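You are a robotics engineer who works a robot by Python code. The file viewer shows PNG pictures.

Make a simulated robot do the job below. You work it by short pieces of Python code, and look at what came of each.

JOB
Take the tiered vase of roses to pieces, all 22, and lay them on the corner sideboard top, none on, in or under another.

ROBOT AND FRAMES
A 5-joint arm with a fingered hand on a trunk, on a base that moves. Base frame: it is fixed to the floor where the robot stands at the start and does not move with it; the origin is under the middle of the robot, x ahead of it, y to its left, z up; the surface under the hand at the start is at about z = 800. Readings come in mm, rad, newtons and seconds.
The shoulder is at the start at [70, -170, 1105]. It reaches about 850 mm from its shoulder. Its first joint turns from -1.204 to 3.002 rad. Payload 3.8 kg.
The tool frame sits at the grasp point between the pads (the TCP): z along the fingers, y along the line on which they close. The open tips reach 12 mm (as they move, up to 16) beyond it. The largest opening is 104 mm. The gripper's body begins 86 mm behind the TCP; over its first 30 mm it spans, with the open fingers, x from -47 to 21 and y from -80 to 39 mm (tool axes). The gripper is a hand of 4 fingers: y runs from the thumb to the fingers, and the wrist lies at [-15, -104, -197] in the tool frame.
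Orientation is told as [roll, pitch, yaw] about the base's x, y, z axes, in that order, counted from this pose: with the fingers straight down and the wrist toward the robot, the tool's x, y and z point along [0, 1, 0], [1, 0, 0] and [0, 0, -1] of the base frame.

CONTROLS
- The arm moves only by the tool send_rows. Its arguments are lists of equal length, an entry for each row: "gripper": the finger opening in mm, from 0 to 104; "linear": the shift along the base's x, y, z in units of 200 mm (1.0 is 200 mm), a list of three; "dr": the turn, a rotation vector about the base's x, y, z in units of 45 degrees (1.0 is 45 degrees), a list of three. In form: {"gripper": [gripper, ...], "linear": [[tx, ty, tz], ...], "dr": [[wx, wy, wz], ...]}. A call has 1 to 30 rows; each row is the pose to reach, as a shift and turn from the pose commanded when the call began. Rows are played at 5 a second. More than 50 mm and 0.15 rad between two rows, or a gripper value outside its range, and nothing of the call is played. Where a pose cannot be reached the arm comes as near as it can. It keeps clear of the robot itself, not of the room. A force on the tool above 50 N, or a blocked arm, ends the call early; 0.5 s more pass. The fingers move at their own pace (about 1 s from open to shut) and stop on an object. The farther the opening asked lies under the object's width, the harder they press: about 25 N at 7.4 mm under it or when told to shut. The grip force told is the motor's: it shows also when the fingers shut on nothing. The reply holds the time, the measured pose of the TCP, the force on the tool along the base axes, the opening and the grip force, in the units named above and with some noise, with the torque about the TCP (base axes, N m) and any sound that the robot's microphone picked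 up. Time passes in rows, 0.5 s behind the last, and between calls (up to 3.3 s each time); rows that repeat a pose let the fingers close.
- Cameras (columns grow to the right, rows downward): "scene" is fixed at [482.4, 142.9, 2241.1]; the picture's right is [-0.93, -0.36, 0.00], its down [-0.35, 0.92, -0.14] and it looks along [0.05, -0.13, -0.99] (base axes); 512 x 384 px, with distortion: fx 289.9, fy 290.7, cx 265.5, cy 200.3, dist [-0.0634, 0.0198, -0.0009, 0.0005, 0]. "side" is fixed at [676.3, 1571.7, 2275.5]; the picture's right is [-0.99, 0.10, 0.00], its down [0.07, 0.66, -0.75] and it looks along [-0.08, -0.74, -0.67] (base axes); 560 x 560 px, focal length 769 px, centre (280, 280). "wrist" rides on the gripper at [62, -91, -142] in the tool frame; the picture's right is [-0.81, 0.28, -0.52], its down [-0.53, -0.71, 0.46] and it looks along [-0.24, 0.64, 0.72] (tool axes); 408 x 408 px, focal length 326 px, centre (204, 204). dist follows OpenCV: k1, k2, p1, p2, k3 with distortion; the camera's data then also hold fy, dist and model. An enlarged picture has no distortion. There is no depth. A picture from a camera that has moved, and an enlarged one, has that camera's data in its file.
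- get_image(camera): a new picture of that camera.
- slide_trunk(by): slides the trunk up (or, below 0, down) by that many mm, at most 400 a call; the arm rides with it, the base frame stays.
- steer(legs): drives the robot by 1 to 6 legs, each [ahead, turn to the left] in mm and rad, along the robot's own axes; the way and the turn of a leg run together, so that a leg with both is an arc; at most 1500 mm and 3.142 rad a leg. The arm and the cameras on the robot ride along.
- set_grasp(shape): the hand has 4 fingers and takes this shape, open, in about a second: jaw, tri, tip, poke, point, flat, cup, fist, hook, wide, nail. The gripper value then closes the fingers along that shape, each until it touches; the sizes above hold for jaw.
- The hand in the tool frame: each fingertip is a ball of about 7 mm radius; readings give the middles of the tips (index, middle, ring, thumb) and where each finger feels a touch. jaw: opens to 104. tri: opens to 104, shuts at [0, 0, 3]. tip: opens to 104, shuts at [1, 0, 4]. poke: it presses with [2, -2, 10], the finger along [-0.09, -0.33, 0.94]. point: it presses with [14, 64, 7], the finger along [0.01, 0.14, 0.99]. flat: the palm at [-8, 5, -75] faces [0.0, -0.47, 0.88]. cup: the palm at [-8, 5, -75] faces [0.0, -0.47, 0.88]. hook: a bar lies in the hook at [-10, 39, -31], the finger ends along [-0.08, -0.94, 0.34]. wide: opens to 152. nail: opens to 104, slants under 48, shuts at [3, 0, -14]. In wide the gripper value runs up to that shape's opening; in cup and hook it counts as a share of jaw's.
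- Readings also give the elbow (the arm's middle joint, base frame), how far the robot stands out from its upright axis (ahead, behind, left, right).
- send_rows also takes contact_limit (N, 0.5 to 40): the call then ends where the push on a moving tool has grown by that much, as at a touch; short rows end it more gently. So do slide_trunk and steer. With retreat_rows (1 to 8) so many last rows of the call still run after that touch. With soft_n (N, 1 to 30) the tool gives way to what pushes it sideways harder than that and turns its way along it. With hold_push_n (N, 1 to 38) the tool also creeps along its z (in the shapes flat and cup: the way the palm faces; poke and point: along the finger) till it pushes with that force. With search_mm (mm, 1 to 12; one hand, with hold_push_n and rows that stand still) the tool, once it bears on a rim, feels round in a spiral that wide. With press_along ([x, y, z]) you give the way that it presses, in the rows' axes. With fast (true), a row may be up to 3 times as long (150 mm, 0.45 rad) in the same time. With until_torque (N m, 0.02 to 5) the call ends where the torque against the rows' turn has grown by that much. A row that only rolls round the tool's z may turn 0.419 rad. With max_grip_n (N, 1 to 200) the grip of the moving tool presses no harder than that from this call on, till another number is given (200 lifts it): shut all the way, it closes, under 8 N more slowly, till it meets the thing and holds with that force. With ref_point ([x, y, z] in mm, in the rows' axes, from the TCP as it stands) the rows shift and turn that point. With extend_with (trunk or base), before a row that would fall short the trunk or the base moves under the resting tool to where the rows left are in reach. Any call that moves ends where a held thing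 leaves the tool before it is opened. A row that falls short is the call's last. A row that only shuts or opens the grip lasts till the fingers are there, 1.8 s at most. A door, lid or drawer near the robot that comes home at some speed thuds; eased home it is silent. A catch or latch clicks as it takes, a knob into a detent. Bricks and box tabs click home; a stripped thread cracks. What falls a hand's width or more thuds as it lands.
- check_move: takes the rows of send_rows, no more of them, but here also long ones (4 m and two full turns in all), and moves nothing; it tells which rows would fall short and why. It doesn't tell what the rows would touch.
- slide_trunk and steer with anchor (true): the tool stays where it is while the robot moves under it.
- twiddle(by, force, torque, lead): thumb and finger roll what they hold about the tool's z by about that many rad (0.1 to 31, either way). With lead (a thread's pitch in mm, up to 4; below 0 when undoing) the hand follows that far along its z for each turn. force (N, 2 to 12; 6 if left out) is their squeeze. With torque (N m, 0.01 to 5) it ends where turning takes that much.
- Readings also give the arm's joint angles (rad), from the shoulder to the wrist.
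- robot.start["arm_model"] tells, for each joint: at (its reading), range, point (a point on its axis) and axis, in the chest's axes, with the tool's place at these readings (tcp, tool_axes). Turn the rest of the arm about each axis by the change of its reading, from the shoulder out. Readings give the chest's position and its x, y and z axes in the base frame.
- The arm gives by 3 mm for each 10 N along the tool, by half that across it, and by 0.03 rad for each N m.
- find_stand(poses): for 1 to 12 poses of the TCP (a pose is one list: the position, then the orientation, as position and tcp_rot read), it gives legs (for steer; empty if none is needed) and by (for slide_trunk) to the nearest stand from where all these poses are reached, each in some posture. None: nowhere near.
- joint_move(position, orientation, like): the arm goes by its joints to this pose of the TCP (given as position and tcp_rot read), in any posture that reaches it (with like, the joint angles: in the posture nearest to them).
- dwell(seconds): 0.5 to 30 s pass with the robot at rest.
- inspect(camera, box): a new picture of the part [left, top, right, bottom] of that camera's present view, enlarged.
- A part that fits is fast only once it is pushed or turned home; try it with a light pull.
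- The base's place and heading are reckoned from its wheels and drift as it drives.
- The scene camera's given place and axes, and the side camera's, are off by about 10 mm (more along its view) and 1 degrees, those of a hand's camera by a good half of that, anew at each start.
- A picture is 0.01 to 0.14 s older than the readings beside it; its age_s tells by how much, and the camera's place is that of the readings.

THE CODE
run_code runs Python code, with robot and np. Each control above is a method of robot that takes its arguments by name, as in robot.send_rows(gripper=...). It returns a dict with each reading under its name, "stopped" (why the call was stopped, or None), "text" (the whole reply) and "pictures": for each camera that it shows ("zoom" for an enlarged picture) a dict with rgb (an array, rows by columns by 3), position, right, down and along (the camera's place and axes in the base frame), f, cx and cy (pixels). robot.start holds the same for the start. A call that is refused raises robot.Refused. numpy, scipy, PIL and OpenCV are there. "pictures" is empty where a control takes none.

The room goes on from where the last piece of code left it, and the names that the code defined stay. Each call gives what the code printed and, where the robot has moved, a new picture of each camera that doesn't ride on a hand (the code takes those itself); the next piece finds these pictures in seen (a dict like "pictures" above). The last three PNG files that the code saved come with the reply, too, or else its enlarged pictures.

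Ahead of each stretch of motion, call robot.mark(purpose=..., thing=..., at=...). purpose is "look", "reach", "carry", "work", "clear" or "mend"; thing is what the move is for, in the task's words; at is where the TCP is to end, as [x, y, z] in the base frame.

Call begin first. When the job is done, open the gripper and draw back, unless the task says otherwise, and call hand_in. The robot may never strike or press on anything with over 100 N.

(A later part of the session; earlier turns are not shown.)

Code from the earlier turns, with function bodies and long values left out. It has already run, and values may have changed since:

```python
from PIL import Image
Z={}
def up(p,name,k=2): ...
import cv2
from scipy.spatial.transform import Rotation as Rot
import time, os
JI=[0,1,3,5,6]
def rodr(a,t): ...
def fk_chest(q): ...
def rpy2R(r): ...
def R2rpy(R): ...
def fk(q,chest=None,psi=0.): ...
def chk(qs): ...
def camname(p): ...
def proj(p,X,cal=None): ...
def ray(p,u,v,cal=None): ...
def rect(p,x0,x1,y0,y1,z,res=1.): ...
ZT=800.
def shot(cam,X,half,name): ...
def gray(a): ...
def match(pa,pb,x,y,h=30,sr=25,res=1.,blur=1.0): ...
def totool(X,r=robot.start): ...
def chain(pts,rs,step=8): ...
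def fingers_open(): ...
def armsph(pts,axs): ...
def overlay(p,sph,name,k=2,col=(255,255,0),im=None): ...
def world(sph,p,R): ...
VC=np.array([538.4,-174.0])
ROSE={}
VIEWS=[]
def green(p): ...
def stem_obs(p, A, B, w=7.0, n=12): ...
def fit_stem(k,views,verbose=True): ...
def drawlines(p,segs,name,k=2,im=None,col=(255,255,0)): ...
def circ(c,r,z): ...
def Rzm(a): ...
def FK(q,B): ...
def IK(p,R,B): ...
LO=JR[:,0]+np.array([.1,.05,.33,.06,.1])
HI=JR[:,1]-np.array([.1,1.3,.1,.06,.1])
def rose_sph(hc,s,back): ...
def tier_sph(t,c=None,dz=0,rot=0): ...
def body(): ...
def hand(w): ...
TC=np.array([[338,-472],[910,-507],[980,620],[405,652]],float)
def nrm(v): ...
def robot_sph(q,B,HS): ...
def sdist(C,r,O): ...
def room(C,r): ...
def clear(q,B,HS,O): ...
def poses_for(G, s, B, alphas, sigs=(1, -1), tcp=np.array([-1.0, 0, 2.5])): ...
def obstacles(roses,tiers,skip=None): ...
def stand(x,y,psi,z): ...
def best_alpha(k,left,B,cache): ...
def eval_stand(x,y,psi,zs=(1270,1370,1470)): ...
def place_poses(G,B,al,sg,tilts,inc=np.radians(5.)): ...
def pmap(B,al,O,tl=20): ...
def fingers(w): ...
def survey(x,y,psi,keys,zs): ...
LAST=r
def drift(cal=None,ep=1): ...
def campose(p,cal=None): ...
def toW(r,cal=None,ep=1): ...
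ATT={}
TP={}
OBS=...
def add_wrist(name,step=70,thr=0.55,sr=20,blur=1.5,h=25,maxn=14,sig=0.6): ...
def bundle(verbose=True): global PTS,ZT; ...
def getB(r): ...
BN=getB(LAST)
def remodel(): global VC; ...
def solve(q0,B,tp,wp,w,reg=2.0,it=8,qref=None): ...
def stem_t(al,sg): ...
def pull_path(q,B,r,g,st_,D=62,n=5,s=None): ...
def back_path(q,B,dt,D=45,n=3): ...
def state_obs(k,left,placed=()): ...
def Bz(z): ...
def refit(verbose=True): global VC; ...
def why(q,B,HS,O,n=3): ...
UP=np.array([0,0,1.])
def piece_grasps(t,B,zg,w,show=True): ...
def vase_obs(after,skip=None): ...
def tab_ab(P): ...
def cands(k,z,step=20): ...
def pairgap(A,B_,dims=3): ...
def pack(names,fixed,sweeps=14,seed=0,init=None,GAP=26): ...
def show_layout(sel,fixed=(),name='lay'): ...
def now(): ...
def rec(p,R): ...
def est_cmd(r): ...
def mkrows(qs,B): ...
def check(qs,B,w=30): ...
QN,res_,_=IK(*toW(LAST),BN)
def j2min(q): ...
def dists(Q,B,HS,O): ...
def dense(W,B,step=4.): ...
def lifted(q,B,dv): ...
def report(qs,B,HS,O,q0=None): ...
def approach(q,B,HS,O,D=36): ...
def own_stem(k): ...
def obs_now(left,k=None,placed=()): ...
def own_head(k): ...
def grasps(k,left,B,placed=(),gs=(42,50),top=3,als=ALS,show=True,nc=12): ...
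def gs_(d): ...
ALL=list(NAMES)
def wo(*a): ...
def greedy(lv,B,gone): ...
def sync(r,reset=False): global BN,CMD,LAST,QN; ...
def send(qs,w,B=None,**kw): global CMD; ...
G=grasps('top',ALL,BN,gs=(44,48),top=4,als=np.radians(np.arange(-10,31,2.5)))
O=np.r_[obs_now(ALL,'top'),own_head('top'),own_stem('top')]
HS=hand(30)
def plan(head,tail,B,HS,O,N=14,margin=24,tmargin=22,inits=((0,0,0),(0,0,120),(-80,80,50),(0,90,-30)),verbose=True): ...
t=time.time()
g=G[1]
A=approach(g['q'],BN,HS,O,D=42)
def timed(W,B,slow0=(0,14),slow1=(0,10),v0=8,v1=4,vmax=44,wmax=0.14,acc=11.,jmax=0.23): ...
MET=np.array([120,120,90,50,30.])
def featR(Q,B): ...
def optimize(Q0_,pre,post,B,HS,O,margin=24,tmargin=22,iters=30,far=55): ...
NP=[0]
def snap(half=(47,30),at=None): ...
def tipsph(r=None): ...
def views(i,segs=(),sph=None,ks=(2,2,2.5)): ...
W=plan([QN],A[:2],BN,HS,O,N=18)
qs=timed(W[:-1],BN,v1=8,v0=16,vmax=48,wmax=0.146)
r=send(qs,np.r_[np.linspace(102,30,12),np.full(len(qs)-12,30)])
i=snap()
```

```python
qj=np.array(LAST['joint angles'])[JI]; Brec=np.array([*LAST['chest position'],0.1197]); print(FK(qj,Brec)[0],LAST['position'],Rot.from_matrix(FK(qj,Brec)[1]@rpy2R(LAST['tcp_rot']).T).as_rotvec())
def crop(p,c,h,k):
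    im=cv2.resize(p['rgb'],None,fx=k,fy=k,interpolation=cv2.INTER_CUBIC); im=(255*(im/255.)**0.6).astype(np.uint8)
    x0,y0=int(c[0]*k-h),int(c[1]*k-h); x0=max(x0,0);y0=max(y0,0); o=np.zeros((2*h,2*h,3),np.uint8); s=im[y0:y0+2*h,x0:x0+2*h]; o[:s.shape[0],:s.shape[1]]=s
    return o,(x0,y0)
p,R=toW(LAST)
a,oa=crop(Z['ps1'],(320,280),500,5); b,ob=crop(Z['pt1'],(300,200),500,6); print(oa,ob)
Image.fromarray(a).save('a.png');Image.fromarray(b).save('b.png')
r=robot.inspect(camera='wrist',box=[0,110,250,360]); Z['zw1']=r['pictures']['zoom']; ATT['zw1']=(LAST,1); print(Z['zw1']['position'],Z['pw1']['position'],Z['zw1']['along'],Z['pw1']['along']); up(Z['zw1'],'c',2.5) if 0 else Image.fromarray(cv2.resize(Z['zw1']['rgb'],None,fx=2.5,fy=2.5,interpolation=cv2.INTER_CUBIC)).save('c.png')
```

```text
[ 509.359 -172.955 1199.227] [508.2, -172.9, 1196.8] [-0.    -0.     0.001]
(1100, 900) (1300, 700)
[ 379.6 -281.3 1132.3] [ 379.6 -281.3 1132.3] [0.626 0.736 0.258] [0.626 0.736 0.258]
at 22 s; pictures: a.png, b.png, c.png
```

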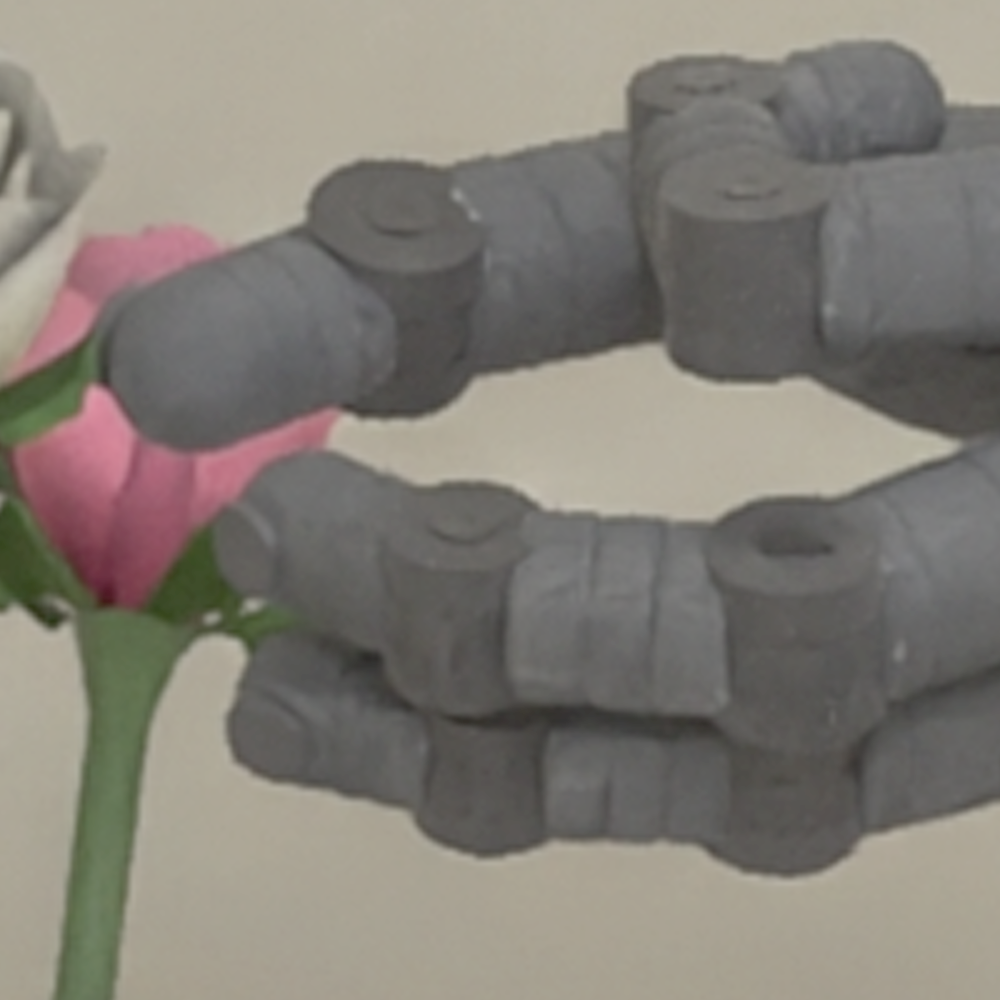

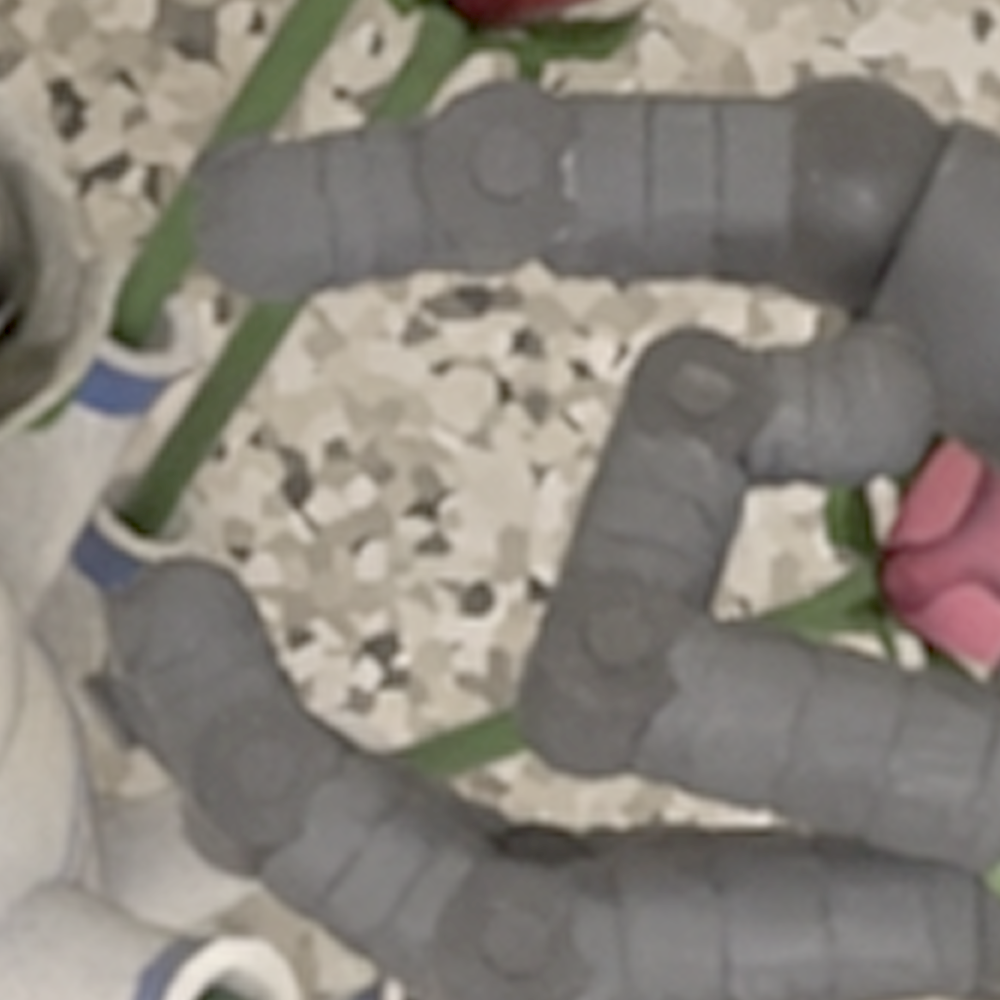

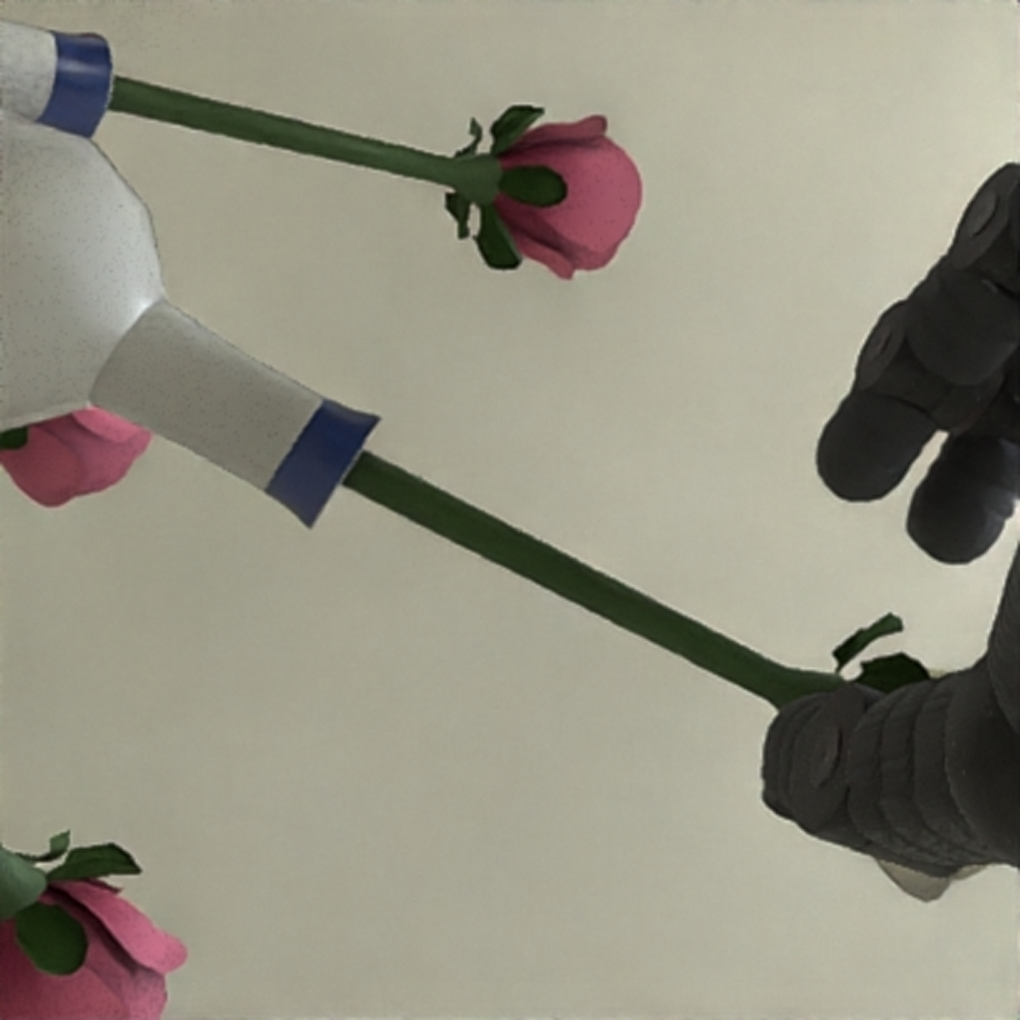

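```python
def addtips(name,i,d,o=(0,0),k=1,sig=1.5):
    r=ATT[name][0]
    for f_,(u,v) in d.items():
        key=f'{f_}_{i}'; TP[key]=np.array(r['fingertips']['imrt'.index(f_)]); OBS.append((name,(u+o[0])/k,(v+o[1])/k,key,sig))
addtips('ps1',1,dict(t=(185,372),m=(315,528),r=(868,115),i=(312,705)),(1100,900),5)
addtips('pt1',1,dict(t=(268,222),m=(186,628),r=(858,398)),(1300,700),6,1.2)
addtips('zw1',1,dict(i=(863,453),m=(955,516)),(0,0),2.5,2)
OBS+=[('zw1',346/2.5,471/2.5,'Mtop',1),('zw1',565/2.5,195/2.5,'H4f',4),('pw1',555/2.5,85/2.5,'H4d',8),('ps1',391/2,836/2,'Mtop',1),('pt1',381/2,412/2,'Mtop',1)]
add_wrist('pw1')
bundle(2); refit()
ROSE['top']['m']=PTS['Mtop'].copy(); ROSE['top']['h']=PTS['Htop'].copy(); fit_stem('top',VIEWS+['ps1','zw1']); ROSE['top']['L']=99
views(1,[[r_['p'],r_['p']+r_['s']*r_['L']] for k,r_ in ROSE.items() if k[0] in 't4' or k=='3e']); os.remove('o_pt.png')
```

```text
pw1 1 shift [-3.844 -6.962]
rms 0.3872794475523933 ZT 799.6568114646379
{'scene': [-17.0, 4.9, 13.5, 3.7, 3.0, 0.2], 'side': [-2.9, -5.9, 6.7, 3.2, 2.1, -3.8], 'wrist': [-6.9, -7.3, -5.2, -4.6, 3.5, -1.6], 'dr': [-0.1, -0.2, 8.2, -9.5, -2.8, 0.2]}
hs t0 [ 0.538 -0.095]; hs i0 [ 0.56  -0.637]; hs S1 [0.289 0.033]; hs S2 [-0.096  0.007]; ht t0 [-0.558 -2.133]; ht i0 [ 0.383 -0.393]; ht S1 [-0.101  0.132]; ht S2 [0.154 0.046]; ht S3 [-0.034 -0.041]; ht S4 [-0.049 -0.057]; w0 i0 [0.363 0.287]; w0 m0 [0.724 1.36 ]; w0 t0 [ 4.158 -4.659]; ht3 S1 [-0.347 -0.397]; ht3 S2 [-0.083  0.001]; ht3 S3 [0.06  0.057]; ht3 S4 [0.085 0.076]; hs3 i1 [-1.016  0.695]; hs3 t1 [ 1.354 -1.37 ]; w2 i1 [-0.526 -1.206]; w2 m1 [-0.328 -2.113]; ps1 t_1 [ 0.616 -0.269]; ps1 m_1 [-2.207 -0.364]; ps1 r_1 [0.717 1.373]; ps1 i_1 [-0.143  0.586]; pt1 t_1 [-0.314 -0.628]; pt1 m_1 [-0.407 -2.133]; pt1 r_1 [1.079 2.602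]; zw1 i_1 [-0.941  0.35 ]; zw1 m_1 [-0.326  2.544]; Mtop [ 538.297 -172.197 1128.734] M1g [ 613.833 -132.43   867.022]
[ 538.135 -172.152   -0.002   42.689   -0.996   -0.805   -0.658   -0.504] 0.40163188428102714 {'1a': 0.8, '1c': 0.3, '1e': 1.0, '1g': 0.1, '2b': 0.2, '2d': 0.5, '2f': 1.3, '2h': 0.1, '3a': 0.4, '3c': 0.2, '3e': 0.4, '3g': 0.1, '4b': 0.2, '4d': 0.3, '4f': 0.8, '4h': 0.1}
top {'wrist': 12, 'side': 44, 'scene': 8} off mouth [-0.851  0.537  0.729] tilt 2.0 az 122.2 L 98.3 headoff 3.9
at 22 s; pictures: o_ps.png, o_pw.png
```

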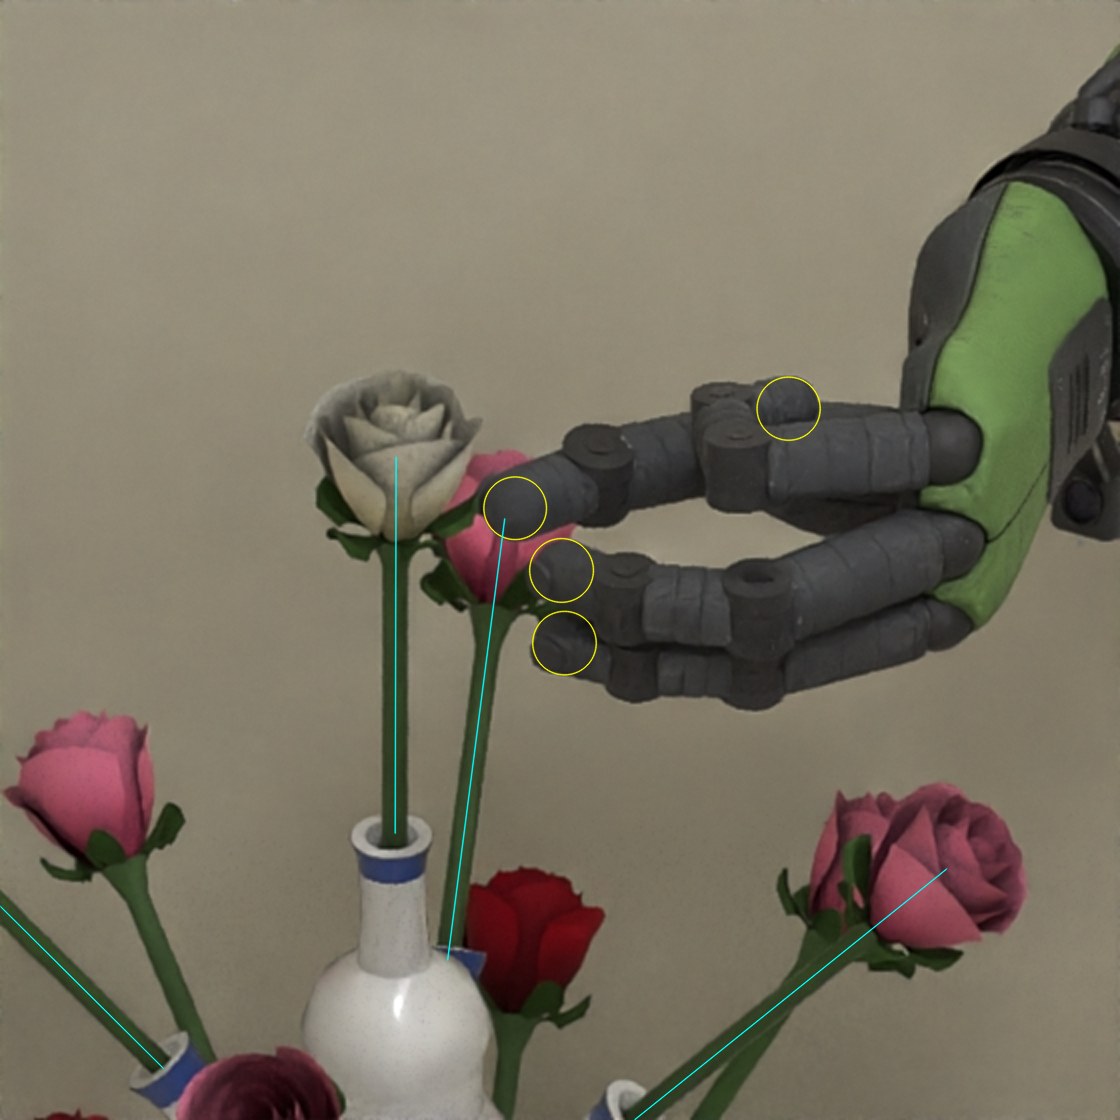

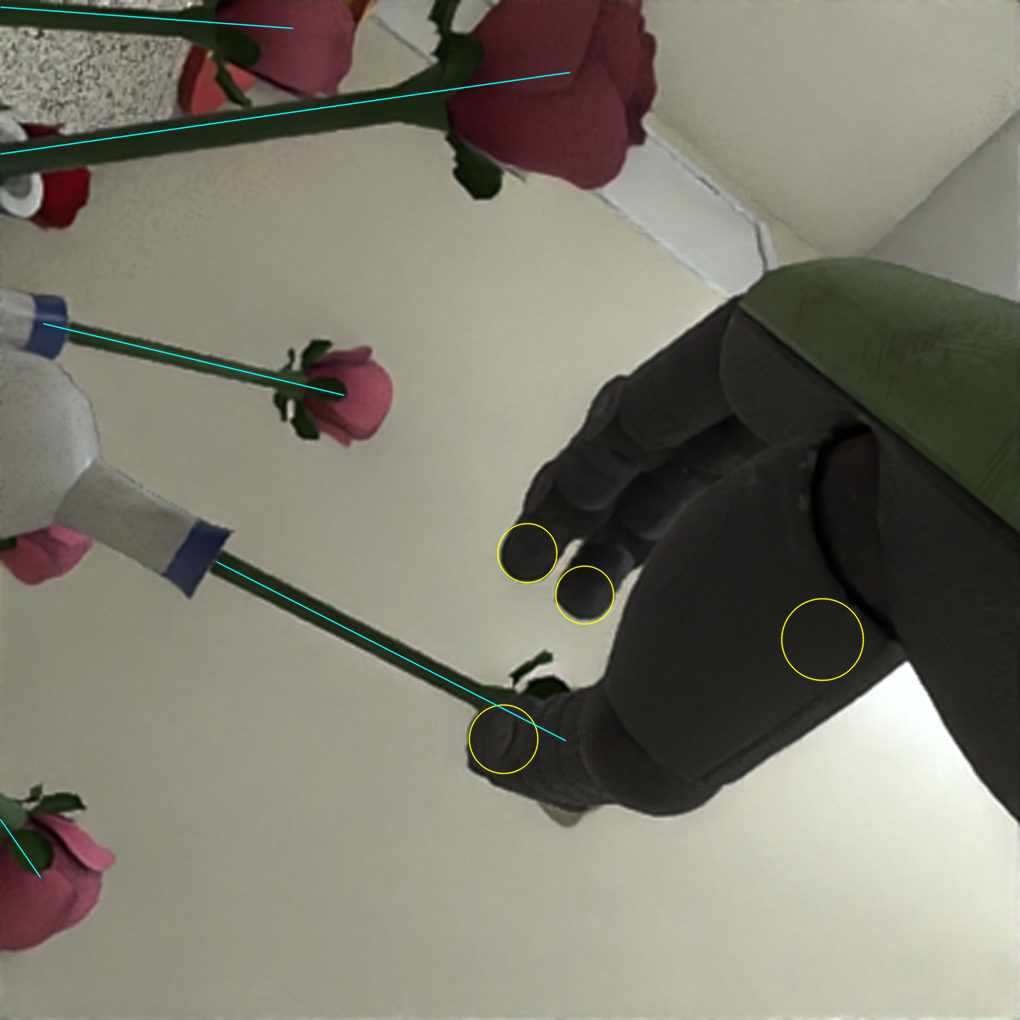

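```python
TCPG=np.array([0.4,-0.6,2.8])
poses_for.__defaults__=((1,-1),TCPG)
def fingers(w):
    y=w/2+7;f=w/104
    o=chain([(10,32,-78),(9,25+21*f,-31),(9,y,3.7)],[10,9,7],9)+chain([(-12,40,-76),(-11,34+30*f,-32),(-8.7,y,3.8)],[10,9,7],9)
    o+=chain([(-32,34,-76),(-29,20,-30),(-26,-4,-37),(-24.5,-6.6,-54)],[10,9,8,7],11)
    o+=chain([(8,-25,-92),(6,-26-6*f,-72),(4,-25-19*f,-45),(0.4,-y-1,3)],[13,17,11,7],9); return o
HS30=hand(28)
sync(LAST)
def regrasp(g,B):
    r=ROSE[g['k']]; q,al,sg=poses_for(r['p']+r['s']*g['g'],r['s'],B,[g['al']],sigs=(g['sg'],)); g=dict(g); g['q']=q[np.argmin(np.abs(q-g['q']).sum(1))]; return g
g=regrasp(g,BN); print(g['q'],QN)
O=np.r_[obs_now(ALL,'top'),own_head('top'),own_stem('top')]
A=back_path(g['q'],BN,[np.sin(-.5),0,-np.cos(.5)],D=24,n=2)
W=np.r_[[QN],A[::-1],[g['q']]]; qs=timed(W,BN,vmax=14,wmax=0.06,v0=8,v1=5); report(qs,BN,HS30,O,QN)
robot.mark(purpose='reach',thing='top rose',at=rec(*FK(g['q'],BN)[:2])[0].round().tolist())
r=send(np.r_[qs,qs[-1:]],[30]*len(qs)+[0],max_grip_n=8); print(r['text'])
i=snap(); views(i,[[ROSE['top']['p'],ROSE['top']['p']+ROSE['top']['s']*99]])
```

```text
t 22.2 stop None err [ 0.8 -0.7 -1.3] [ 0.004 -0.002  0.   ] off-plane -0.030 trunk 1431 F [0.6, 0.6, 0.1] w 28.5 gf 0.0
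    {"joints allow a turn about the tool's z of": [0.0, 0.0]}
[-0.264  1.241  0.849  1.319 -0.426] [-0.281  1.265  0.741  1.551 -0.398]
rows 4 clear by row [11, 6, 5, 6] table 298.3
t 25.3 stop None err [ 0.2 -1.1  0.7] [ 0.003 -0.001  0.001] off-plane -0.012 trunk 1429 F [-0.2, -0.1, 0.1] w 0.6 gf 8.2
    {'touch': [[8.5, 2.2, 3.3], [-9.1, 2.1, 2.7], None, [-0.5, -4.2, 2.9]], "joints allow a turn about the tool's z of": [0.0, 0.0]}
time: 25.3
position: [542.1, -168.4, 1178.3]
tcp_rot: [-1.545, 0.028, 1.608]
force: [-0.2, -0.1, 0.1]
torque: [0.03, -0.05, -0.03]
gripper_width: 0.6
gripper_force: 8.2
shape: tri
fingertips: [[8.8, 6.8, 3.6], [-8.7, 7.3, 4.8], [-24.6, -7.5, -60.2], [-0.5, -9.2, 3.0]]
touch: [[8.5, 2.2, 3.3], [-9.1, 2.1, 2.7], -, [-0.5, -4.2, 2.9]]
joint angles: [-0.26, 1.244, 0.0, 0.848, 0.0, 1.319, -0.421]
elbow: [158.0, -98.9, 1317.0]
joints allow a turn about the tool's z of: [0.0, 0.0]
trunk travel left (down, up): [-883.0, 57.0]
robot x, y, heading: [31.8, 380.1, 0.118]
stands out: [460.0, 272.0, 309.0, 750.0]
chest position: [29.5, 377.4, 1428.5]
chest axes: [[0.9928, 0.1195, 0.0], [-0.1195, 0.9928, 0.0003], [0.0001, -0.0003, 1.0]]
at 25 s; pictures: scene, side, o_ps.png, o_pt.png, o_pw.png
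```

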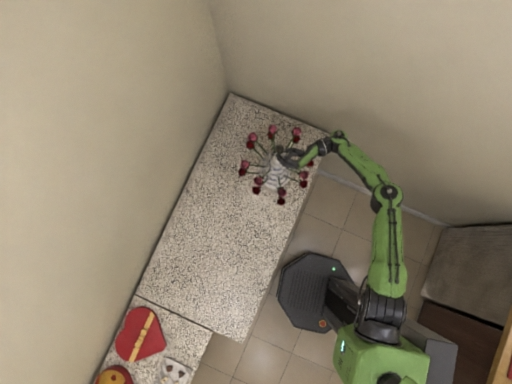

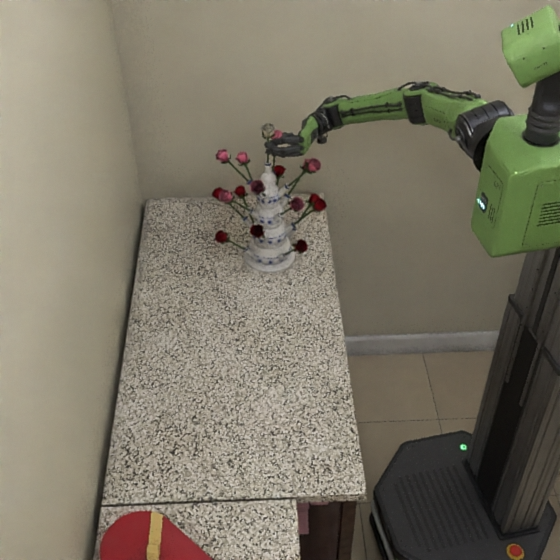

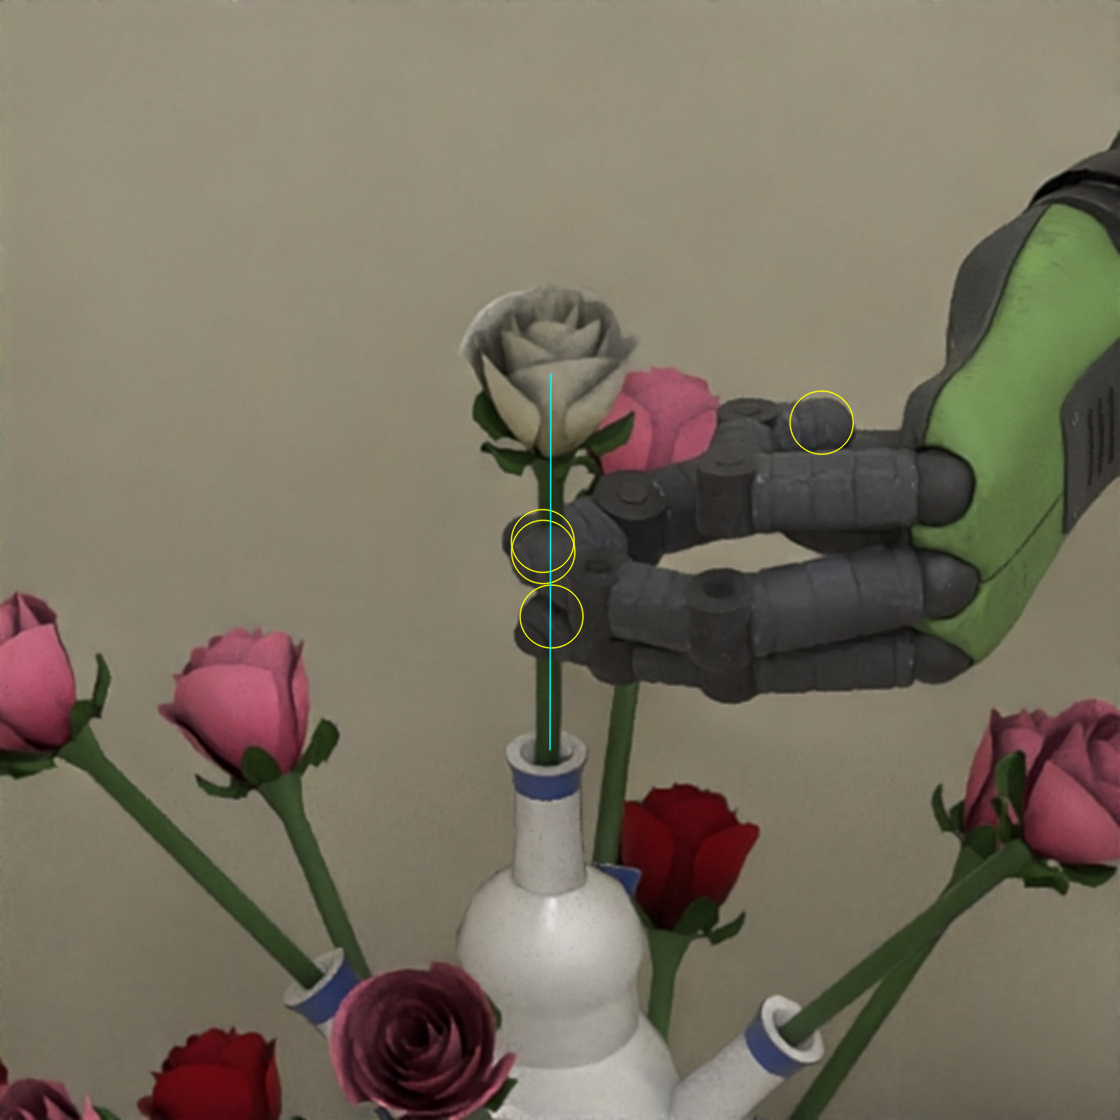

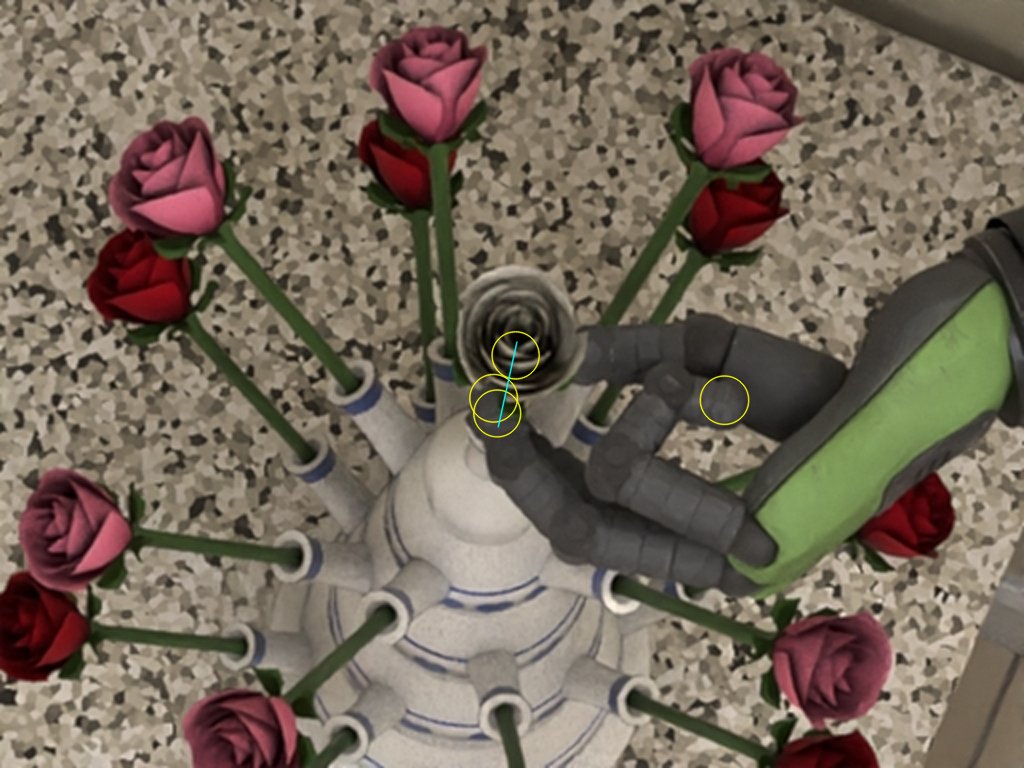

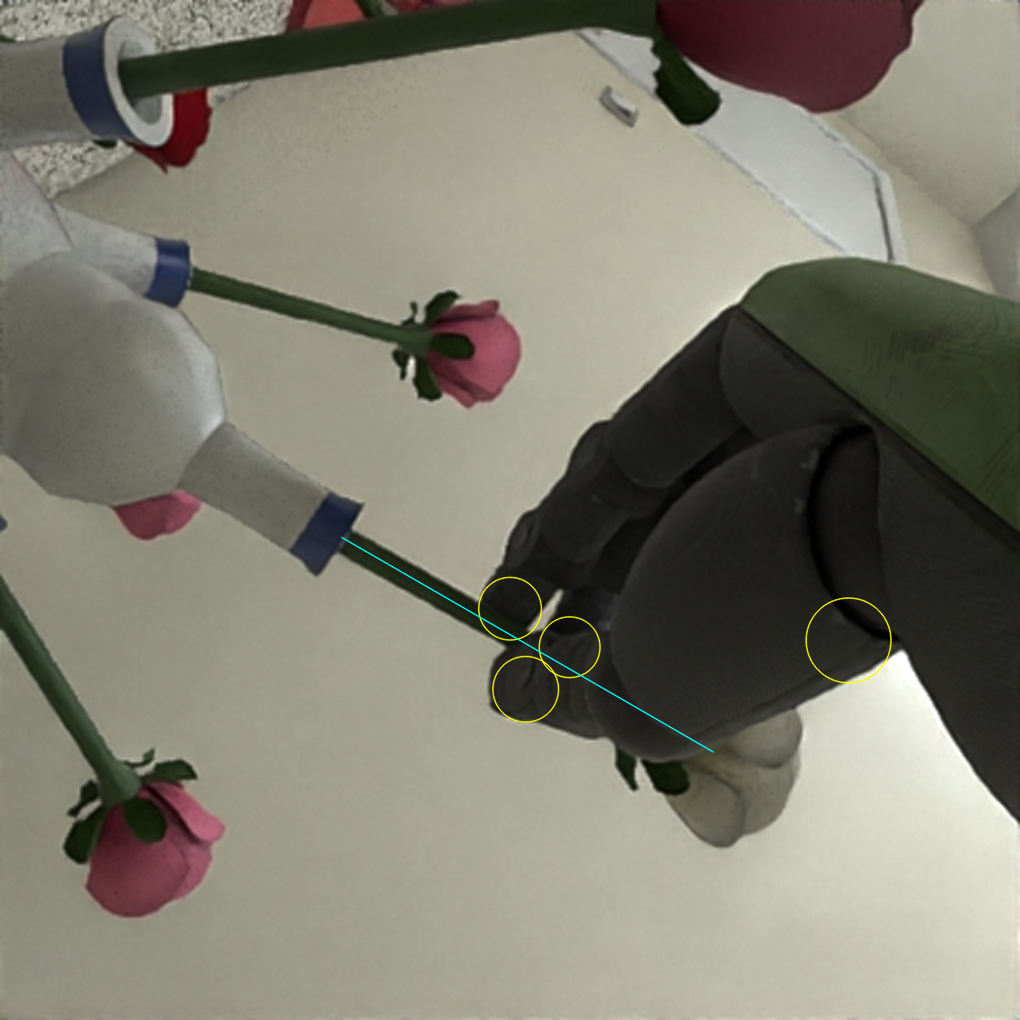

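```python
TCPG[:]=[0.,-1.0,2.8]
r_=ROSE['top']; st_=stem_t(g['al'],g['sg'])
P,err=pull_path(g['q'],BN,r_,g['g'],st_,D=72,n=6,s=UP); print(err,P[-1])
W=np.r_[[g['q']],P]; qs=timed(W,BN,vmax=16,v0=5,v1=8); report(qs,BN,hand(2),obs_now(ALL,'top'),g['q'])
robot.mark(purpose='carry',thing='top rose',at=[500,272,814])
r=send(qs,0)
i=snap(); p,R=toW(LAST); Gp=p+R@TCPG; s=R@st_
views(i,[[Gp+s*51,Gp-s*48]]+[[Gp-s*d-[3,0,0],Gp-s*d+[3,0,0]] for d in(48,68,78,88,98,108,118)]); os.remove('o_pt.png')
```

```text
5.954829551088268 [-0.217  1.34   0.799  1.48  -0.269]
rows 5 clear by row [13, 22, 35, 48, 60] table 298.2
t 26.8 stop None err [0.6 0.7 0.9] [-0.001  0.     0.001] off-plane 0.001 trunk 1428 F [-0.2, 0.4, 0.4] w 0.5 gf 7.7
    {'touch': [[8.3, 2.2, 4.5], [-9.2, 2.0, 2.8], None, [-0.3, -3.8, 2.7]], "joints allow a turn about the tool's z of": [0.0, 0.0]}
at 27 s; pictures: scene, side, o_ps.png, o_pw.png
```

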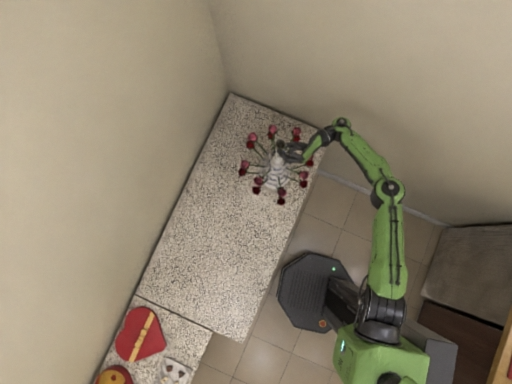

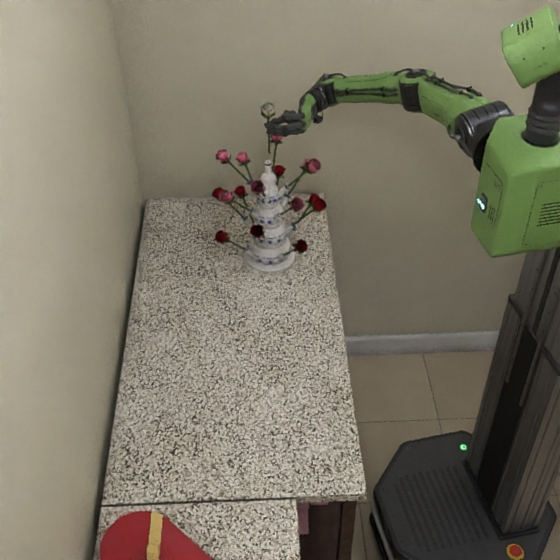

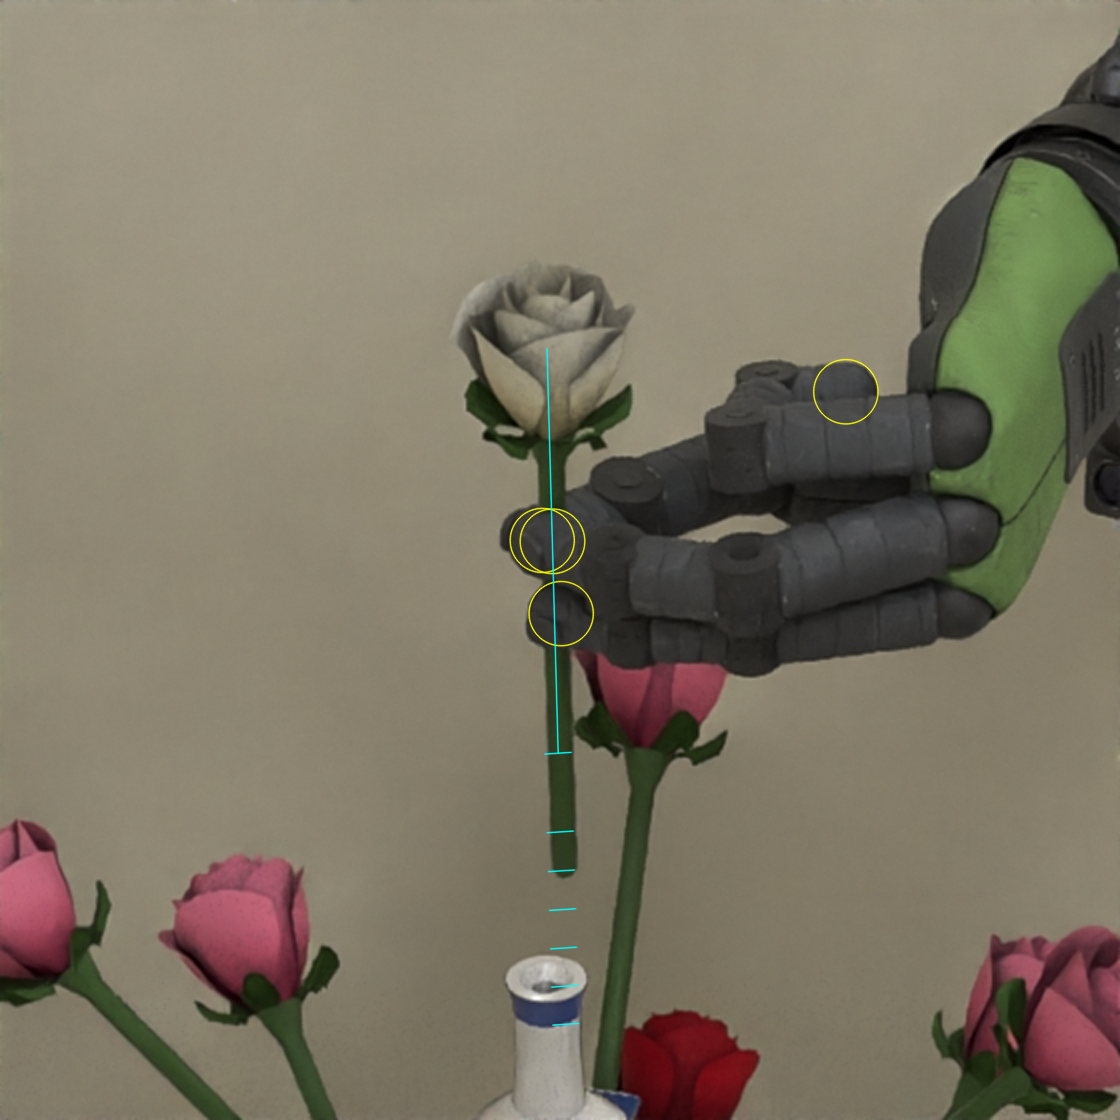

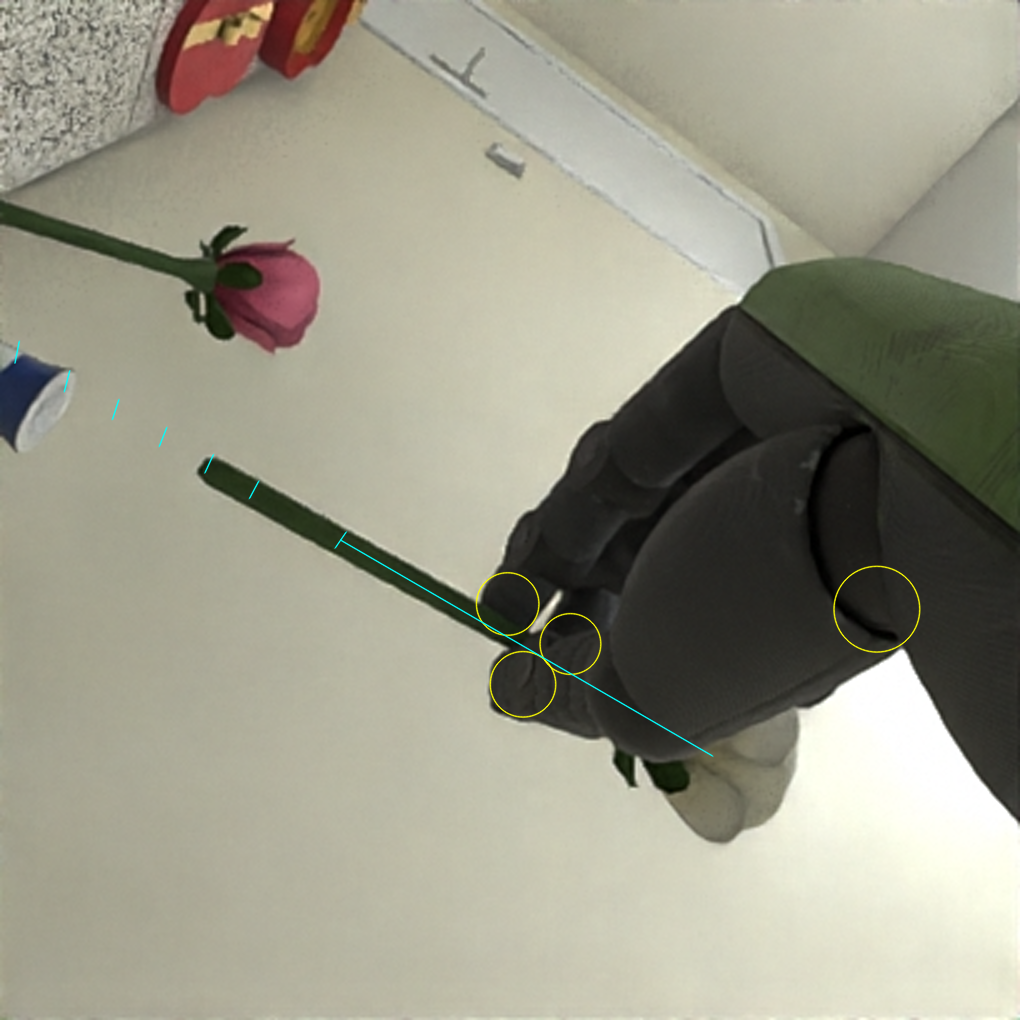

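```python
HELD=g; QH=qs[-1].copy(); RL=131.; PULL=42; ROSE['top']['L']=99
ORDER=[('top',1430),('5',1430),('4b',1430),('4h',1430),('4d',1430),('4f',1430),('4',1390),('3a',1390),('3c',1390),('3g',1390),('3e',1390),('3',1290),('2b',1290),('2h',1290),('2d',1290),('2f',1290),('2',1210),('1a',1210),('1c',1210),('1g',1210),('1e',1210)]
NAMES=[o[0] for o in ORDER]; ALL=list(NAMES)
GR={'top':g}
for k,z in ORDER[1:]:
    if k in ROSE: GR[k]=grasps(k,NAMES[NAMES.index(k):],Bz(z),top=1)[0]
piece_grasps('5',Bz(1430),1078,44);piece_grasps('3',Bz(1290),964,78);piece_grasps('2',Bz(1210),900,90);
```

```text
1430 4b sc-9 al0- g50 own11 c28/34/22 err1.3 sw0.07 q[ 0.33  0.9   1.24 -1.42  0.03]
1430 4h sc-4 al0+ g50 own11 c26/36/21 err1.0 sw0.09 q[ 0.2   0.88  1.38 -1.16  2.27]
1430 4d sc12 al40+ g42 own13 c21/32/16 err2.3 sw0.11 q[-0.29  1.12  0.72  1.3   1.52]
1430 4f sc1 al-5+ g50 own11 c22/32/22 err2.5 sw0.12 q[-0.4   1.23  1.31  0.37  2.19]
1390 3a sc-2 al5+ g42 own18 c26/32/20 err1.0 sw0.07 q[ 0.37  0.83  1.11 -1.38  2.58]
1390 3c sc2 al15- g42 own5 c26/39/22 err1.5 sw0.08 q[ 0.66  0.84  0.77 -1.79  0.61]
1390 3g sc1 al25+ g42 own16 c24/35/21 err1.0 sw0.07 q[ 0.18  0.8   1.49 -1.19  1.59]
1390 3e sc-3 al5+ g50 own11 c24/32/20 err1.7 sw0.09 q[-0.33  1.07  0.98  1.02  1.76]
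1290 2b sc-10 al0- g42 own15 c26/38/23 err1.3 sw0.06 q[ 0.38  0.91  1.18 -1.42 -0.01]
1290 2h sc-4 al0+ g50 own11 c26/35/21 err1.0 sw0.09 q[ 0.28  0.86  1.31 -1.14  2.2 ]
1290 2d sc0 al10- g50 own7 c33/42/20 err1.7 sw0.06 q[-0.16  0.9   0.51  1.78 -1.14]
1290 2f sc4 al-10+ g50 own11 c18/28/20 err0.8 sw0.11 q[-0.36  1.2   1.32  0.41  2.22]
1210 1a sc-8 al0- g42 own15 c26/38/23 err1.5 sw0.07 q[ 0.63  0.81  0.94 -1.17 -0.7 ]
1210 1c sc-1 al5- g42 own12 c26/31/24 err4.3 sw0.12 q[ 0.2   0.98  1.46 -1.86  0.63]
1210 1g sc0 al20+ g42 own17 c26/34/23 err1.1 sw0.08 q[ 0.23  0.82  1.57 -1.24  1.63]
1210 1e sc3 al-5+ g42 own18 c18/26/24 err1.8 sw0.09 q[-0.34  1.14  0.99  1.16  1.92]
5 1430.0 al 50.0 yaz -116.0 c -3.0 21.0 [ 0.01  0.91  1.65 -1.56  2.43]
5 1430.0 al 60.0 yaz -123.0 c 10.0 18.0 [ 0.22  0.83  1.52 -1.76  2.26]
5 1430.0 al 70.0 yaz -127.0 c 12.0 13.0 [ 0.38  0.79  1.36 -1.86  2.1 ]
5 1430.0 al 80.0 yaz -124.0 c 10.0 11.0 [ 0.49  0.78  1.22 -1.9   1.9 ]
5 1430.0 al 90.0 yaz -111.0 c 10.0 8.0 [ 0.54  0.78  1.15 -1.87  1.59]
5 1430.0 al 100.0 yaz -89.0 c 10.0 -0.0 [ 0.52  0.79  1.18 -1.79  1.19]
3 1290.0 al 90.0 yaz -112.0 c 22.0 6.0 [ 0.57  0.8   1.19 -1.93  1.58]
2 1210.0 al 110.0 yaz -68.0 c 23.0 9.0 [ 0.51  0.82  1.32 -1.8   0.79]
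at 27 s; pictures: none, as the robot has not moved
```

```python
PIECE={'5':dict(al=70,zg=1078,w=44,foot=1045,R=23),'4':dict(al=110,zg=1028,w=60,foot=990,R=63),'3':dict(al=90,zg=964,w=78,foot=926,R=72),'2':dict(al=110,zg=900,w=96,foot=862,R=82)}
HSO=hand(22)
def rose_it(G,s,gh):
    hc=G+s*gh; return np.array([[*hc,21],[*(hc-s*17),18]]+[[*(hc-s*d),3.5] for d in np.linspace(32,RL,9)])
def cands(k,z,xs=np.arange(405,880,15.),ys=np.arange(-400,600,25.),B=None):
    B=Bz(z) if B is None else B; O=vase_obs(k); out=[]
    for x in xs:
        for y in ys:
            if np.hypot(x-105,y-210)>np.sqrt(max(625**2-(z-1000)**2,0))+190 or np.hypot(x-VC[0],y-VC[1])<110: continue
            if k in ROSE:
                d=GR[k]; G=np.array([x,y,ZT+13.]); q,a,T=place_poses(G,B,d['al'],d['sg'],np.radians([0,-10,10,-18,18.])); HS=HSO
                if not len(q): continue
                s=np.c_[np.cos(a),np.sin(a),0*a+0.1]; its=[rose_it(G,si,ROSE[k]['L']-d['g']) for si in s]
            else:
                d=PIECE[k]; G=np.array([x,y,ZT+d['zg']-d['foot']]); q,a,_=poses_for(G,UP,B,np.radians([d['al']]),sigs=(1,)); T=0*a; HS=hand(min(102,d['w']+14))
                if not len(q): continue
                R_=d['R']; its=[np.array([[x,y,ZT+30,R_],[x,y,ZT+60,10 if k=='5' else R_]])]*len(q)
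            for i in np.argsort(np.abs(T),kind='stable'):
                if abs(q[i,4])>(1.5 if k in ROSE else 2.2) or q[i,2]<0.45 or q[i,1]<j2min(q[i])+0.02 or q[i,3]<-1.88: continue
                it=its[i]; aa,bb=tab_ab(it)
                if min((aa-it[:,3]).min(),(573-aa-it[:,3]).min(),(bb-it[:,3]).min(),(1126-bb-it[:,3]).min())<30: continue
                if sdist(it[:,:3],it[:,3],O).min()<28: continue
                C,r=robot_sph(q[i][None],B,HS); t_,w_=room(C,r)
                if sdist(C,r,O).min()<28 or t_.min()<-2 or w_.min()<30: continue
                low=C[0,:,2]-r<ZT+100
                out.append(dict(G=G,q=q[i],a=a[i],T=T[i],it=it,hs=np.c_[C[0][low],r[low]])); break
    return out
t=time.time(); CAND={}
for k,z in ORDER: CAND[k]=cands(k,z); print(k,len(CAND[k]),end='; ')
print(time.time()-t)
im=np.full((4*310,1200,3),235,np.uint8)
for n,k in enumerate(['top','5','4d','4','3','2b','2','1a']):
    f=lambda P:(int((660-P[1])/2+600*(n%2)),int((985-P[0])/2+310*(n//2)))
    cv2.polylines(im,[np.array([f(c) for c in TC],np.int32)],True,(0,0,0),1); cv2.putText(im,k,f([900,600]),0,0.8,(0,100,0),2)
    for d in CAND[k]: cv2.circle(im,f(d['G']),2,(200,0,0),-1)
Image.fromarray(im).save('a.png')
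```

```text
top 239; 5 234; 4b 237; 4h 240; 4d 192; 4f 241; 4 231; 3a 280; 3c 281; 3g 253; 3e 280; 3 284; 2b 377; 2h 385; 2d 382; 2f 390; 2 319; 1a 463; 1c 479; 1g 472; 1e 519; 14.717111825942993
at 27 s; pictures: a.png
```

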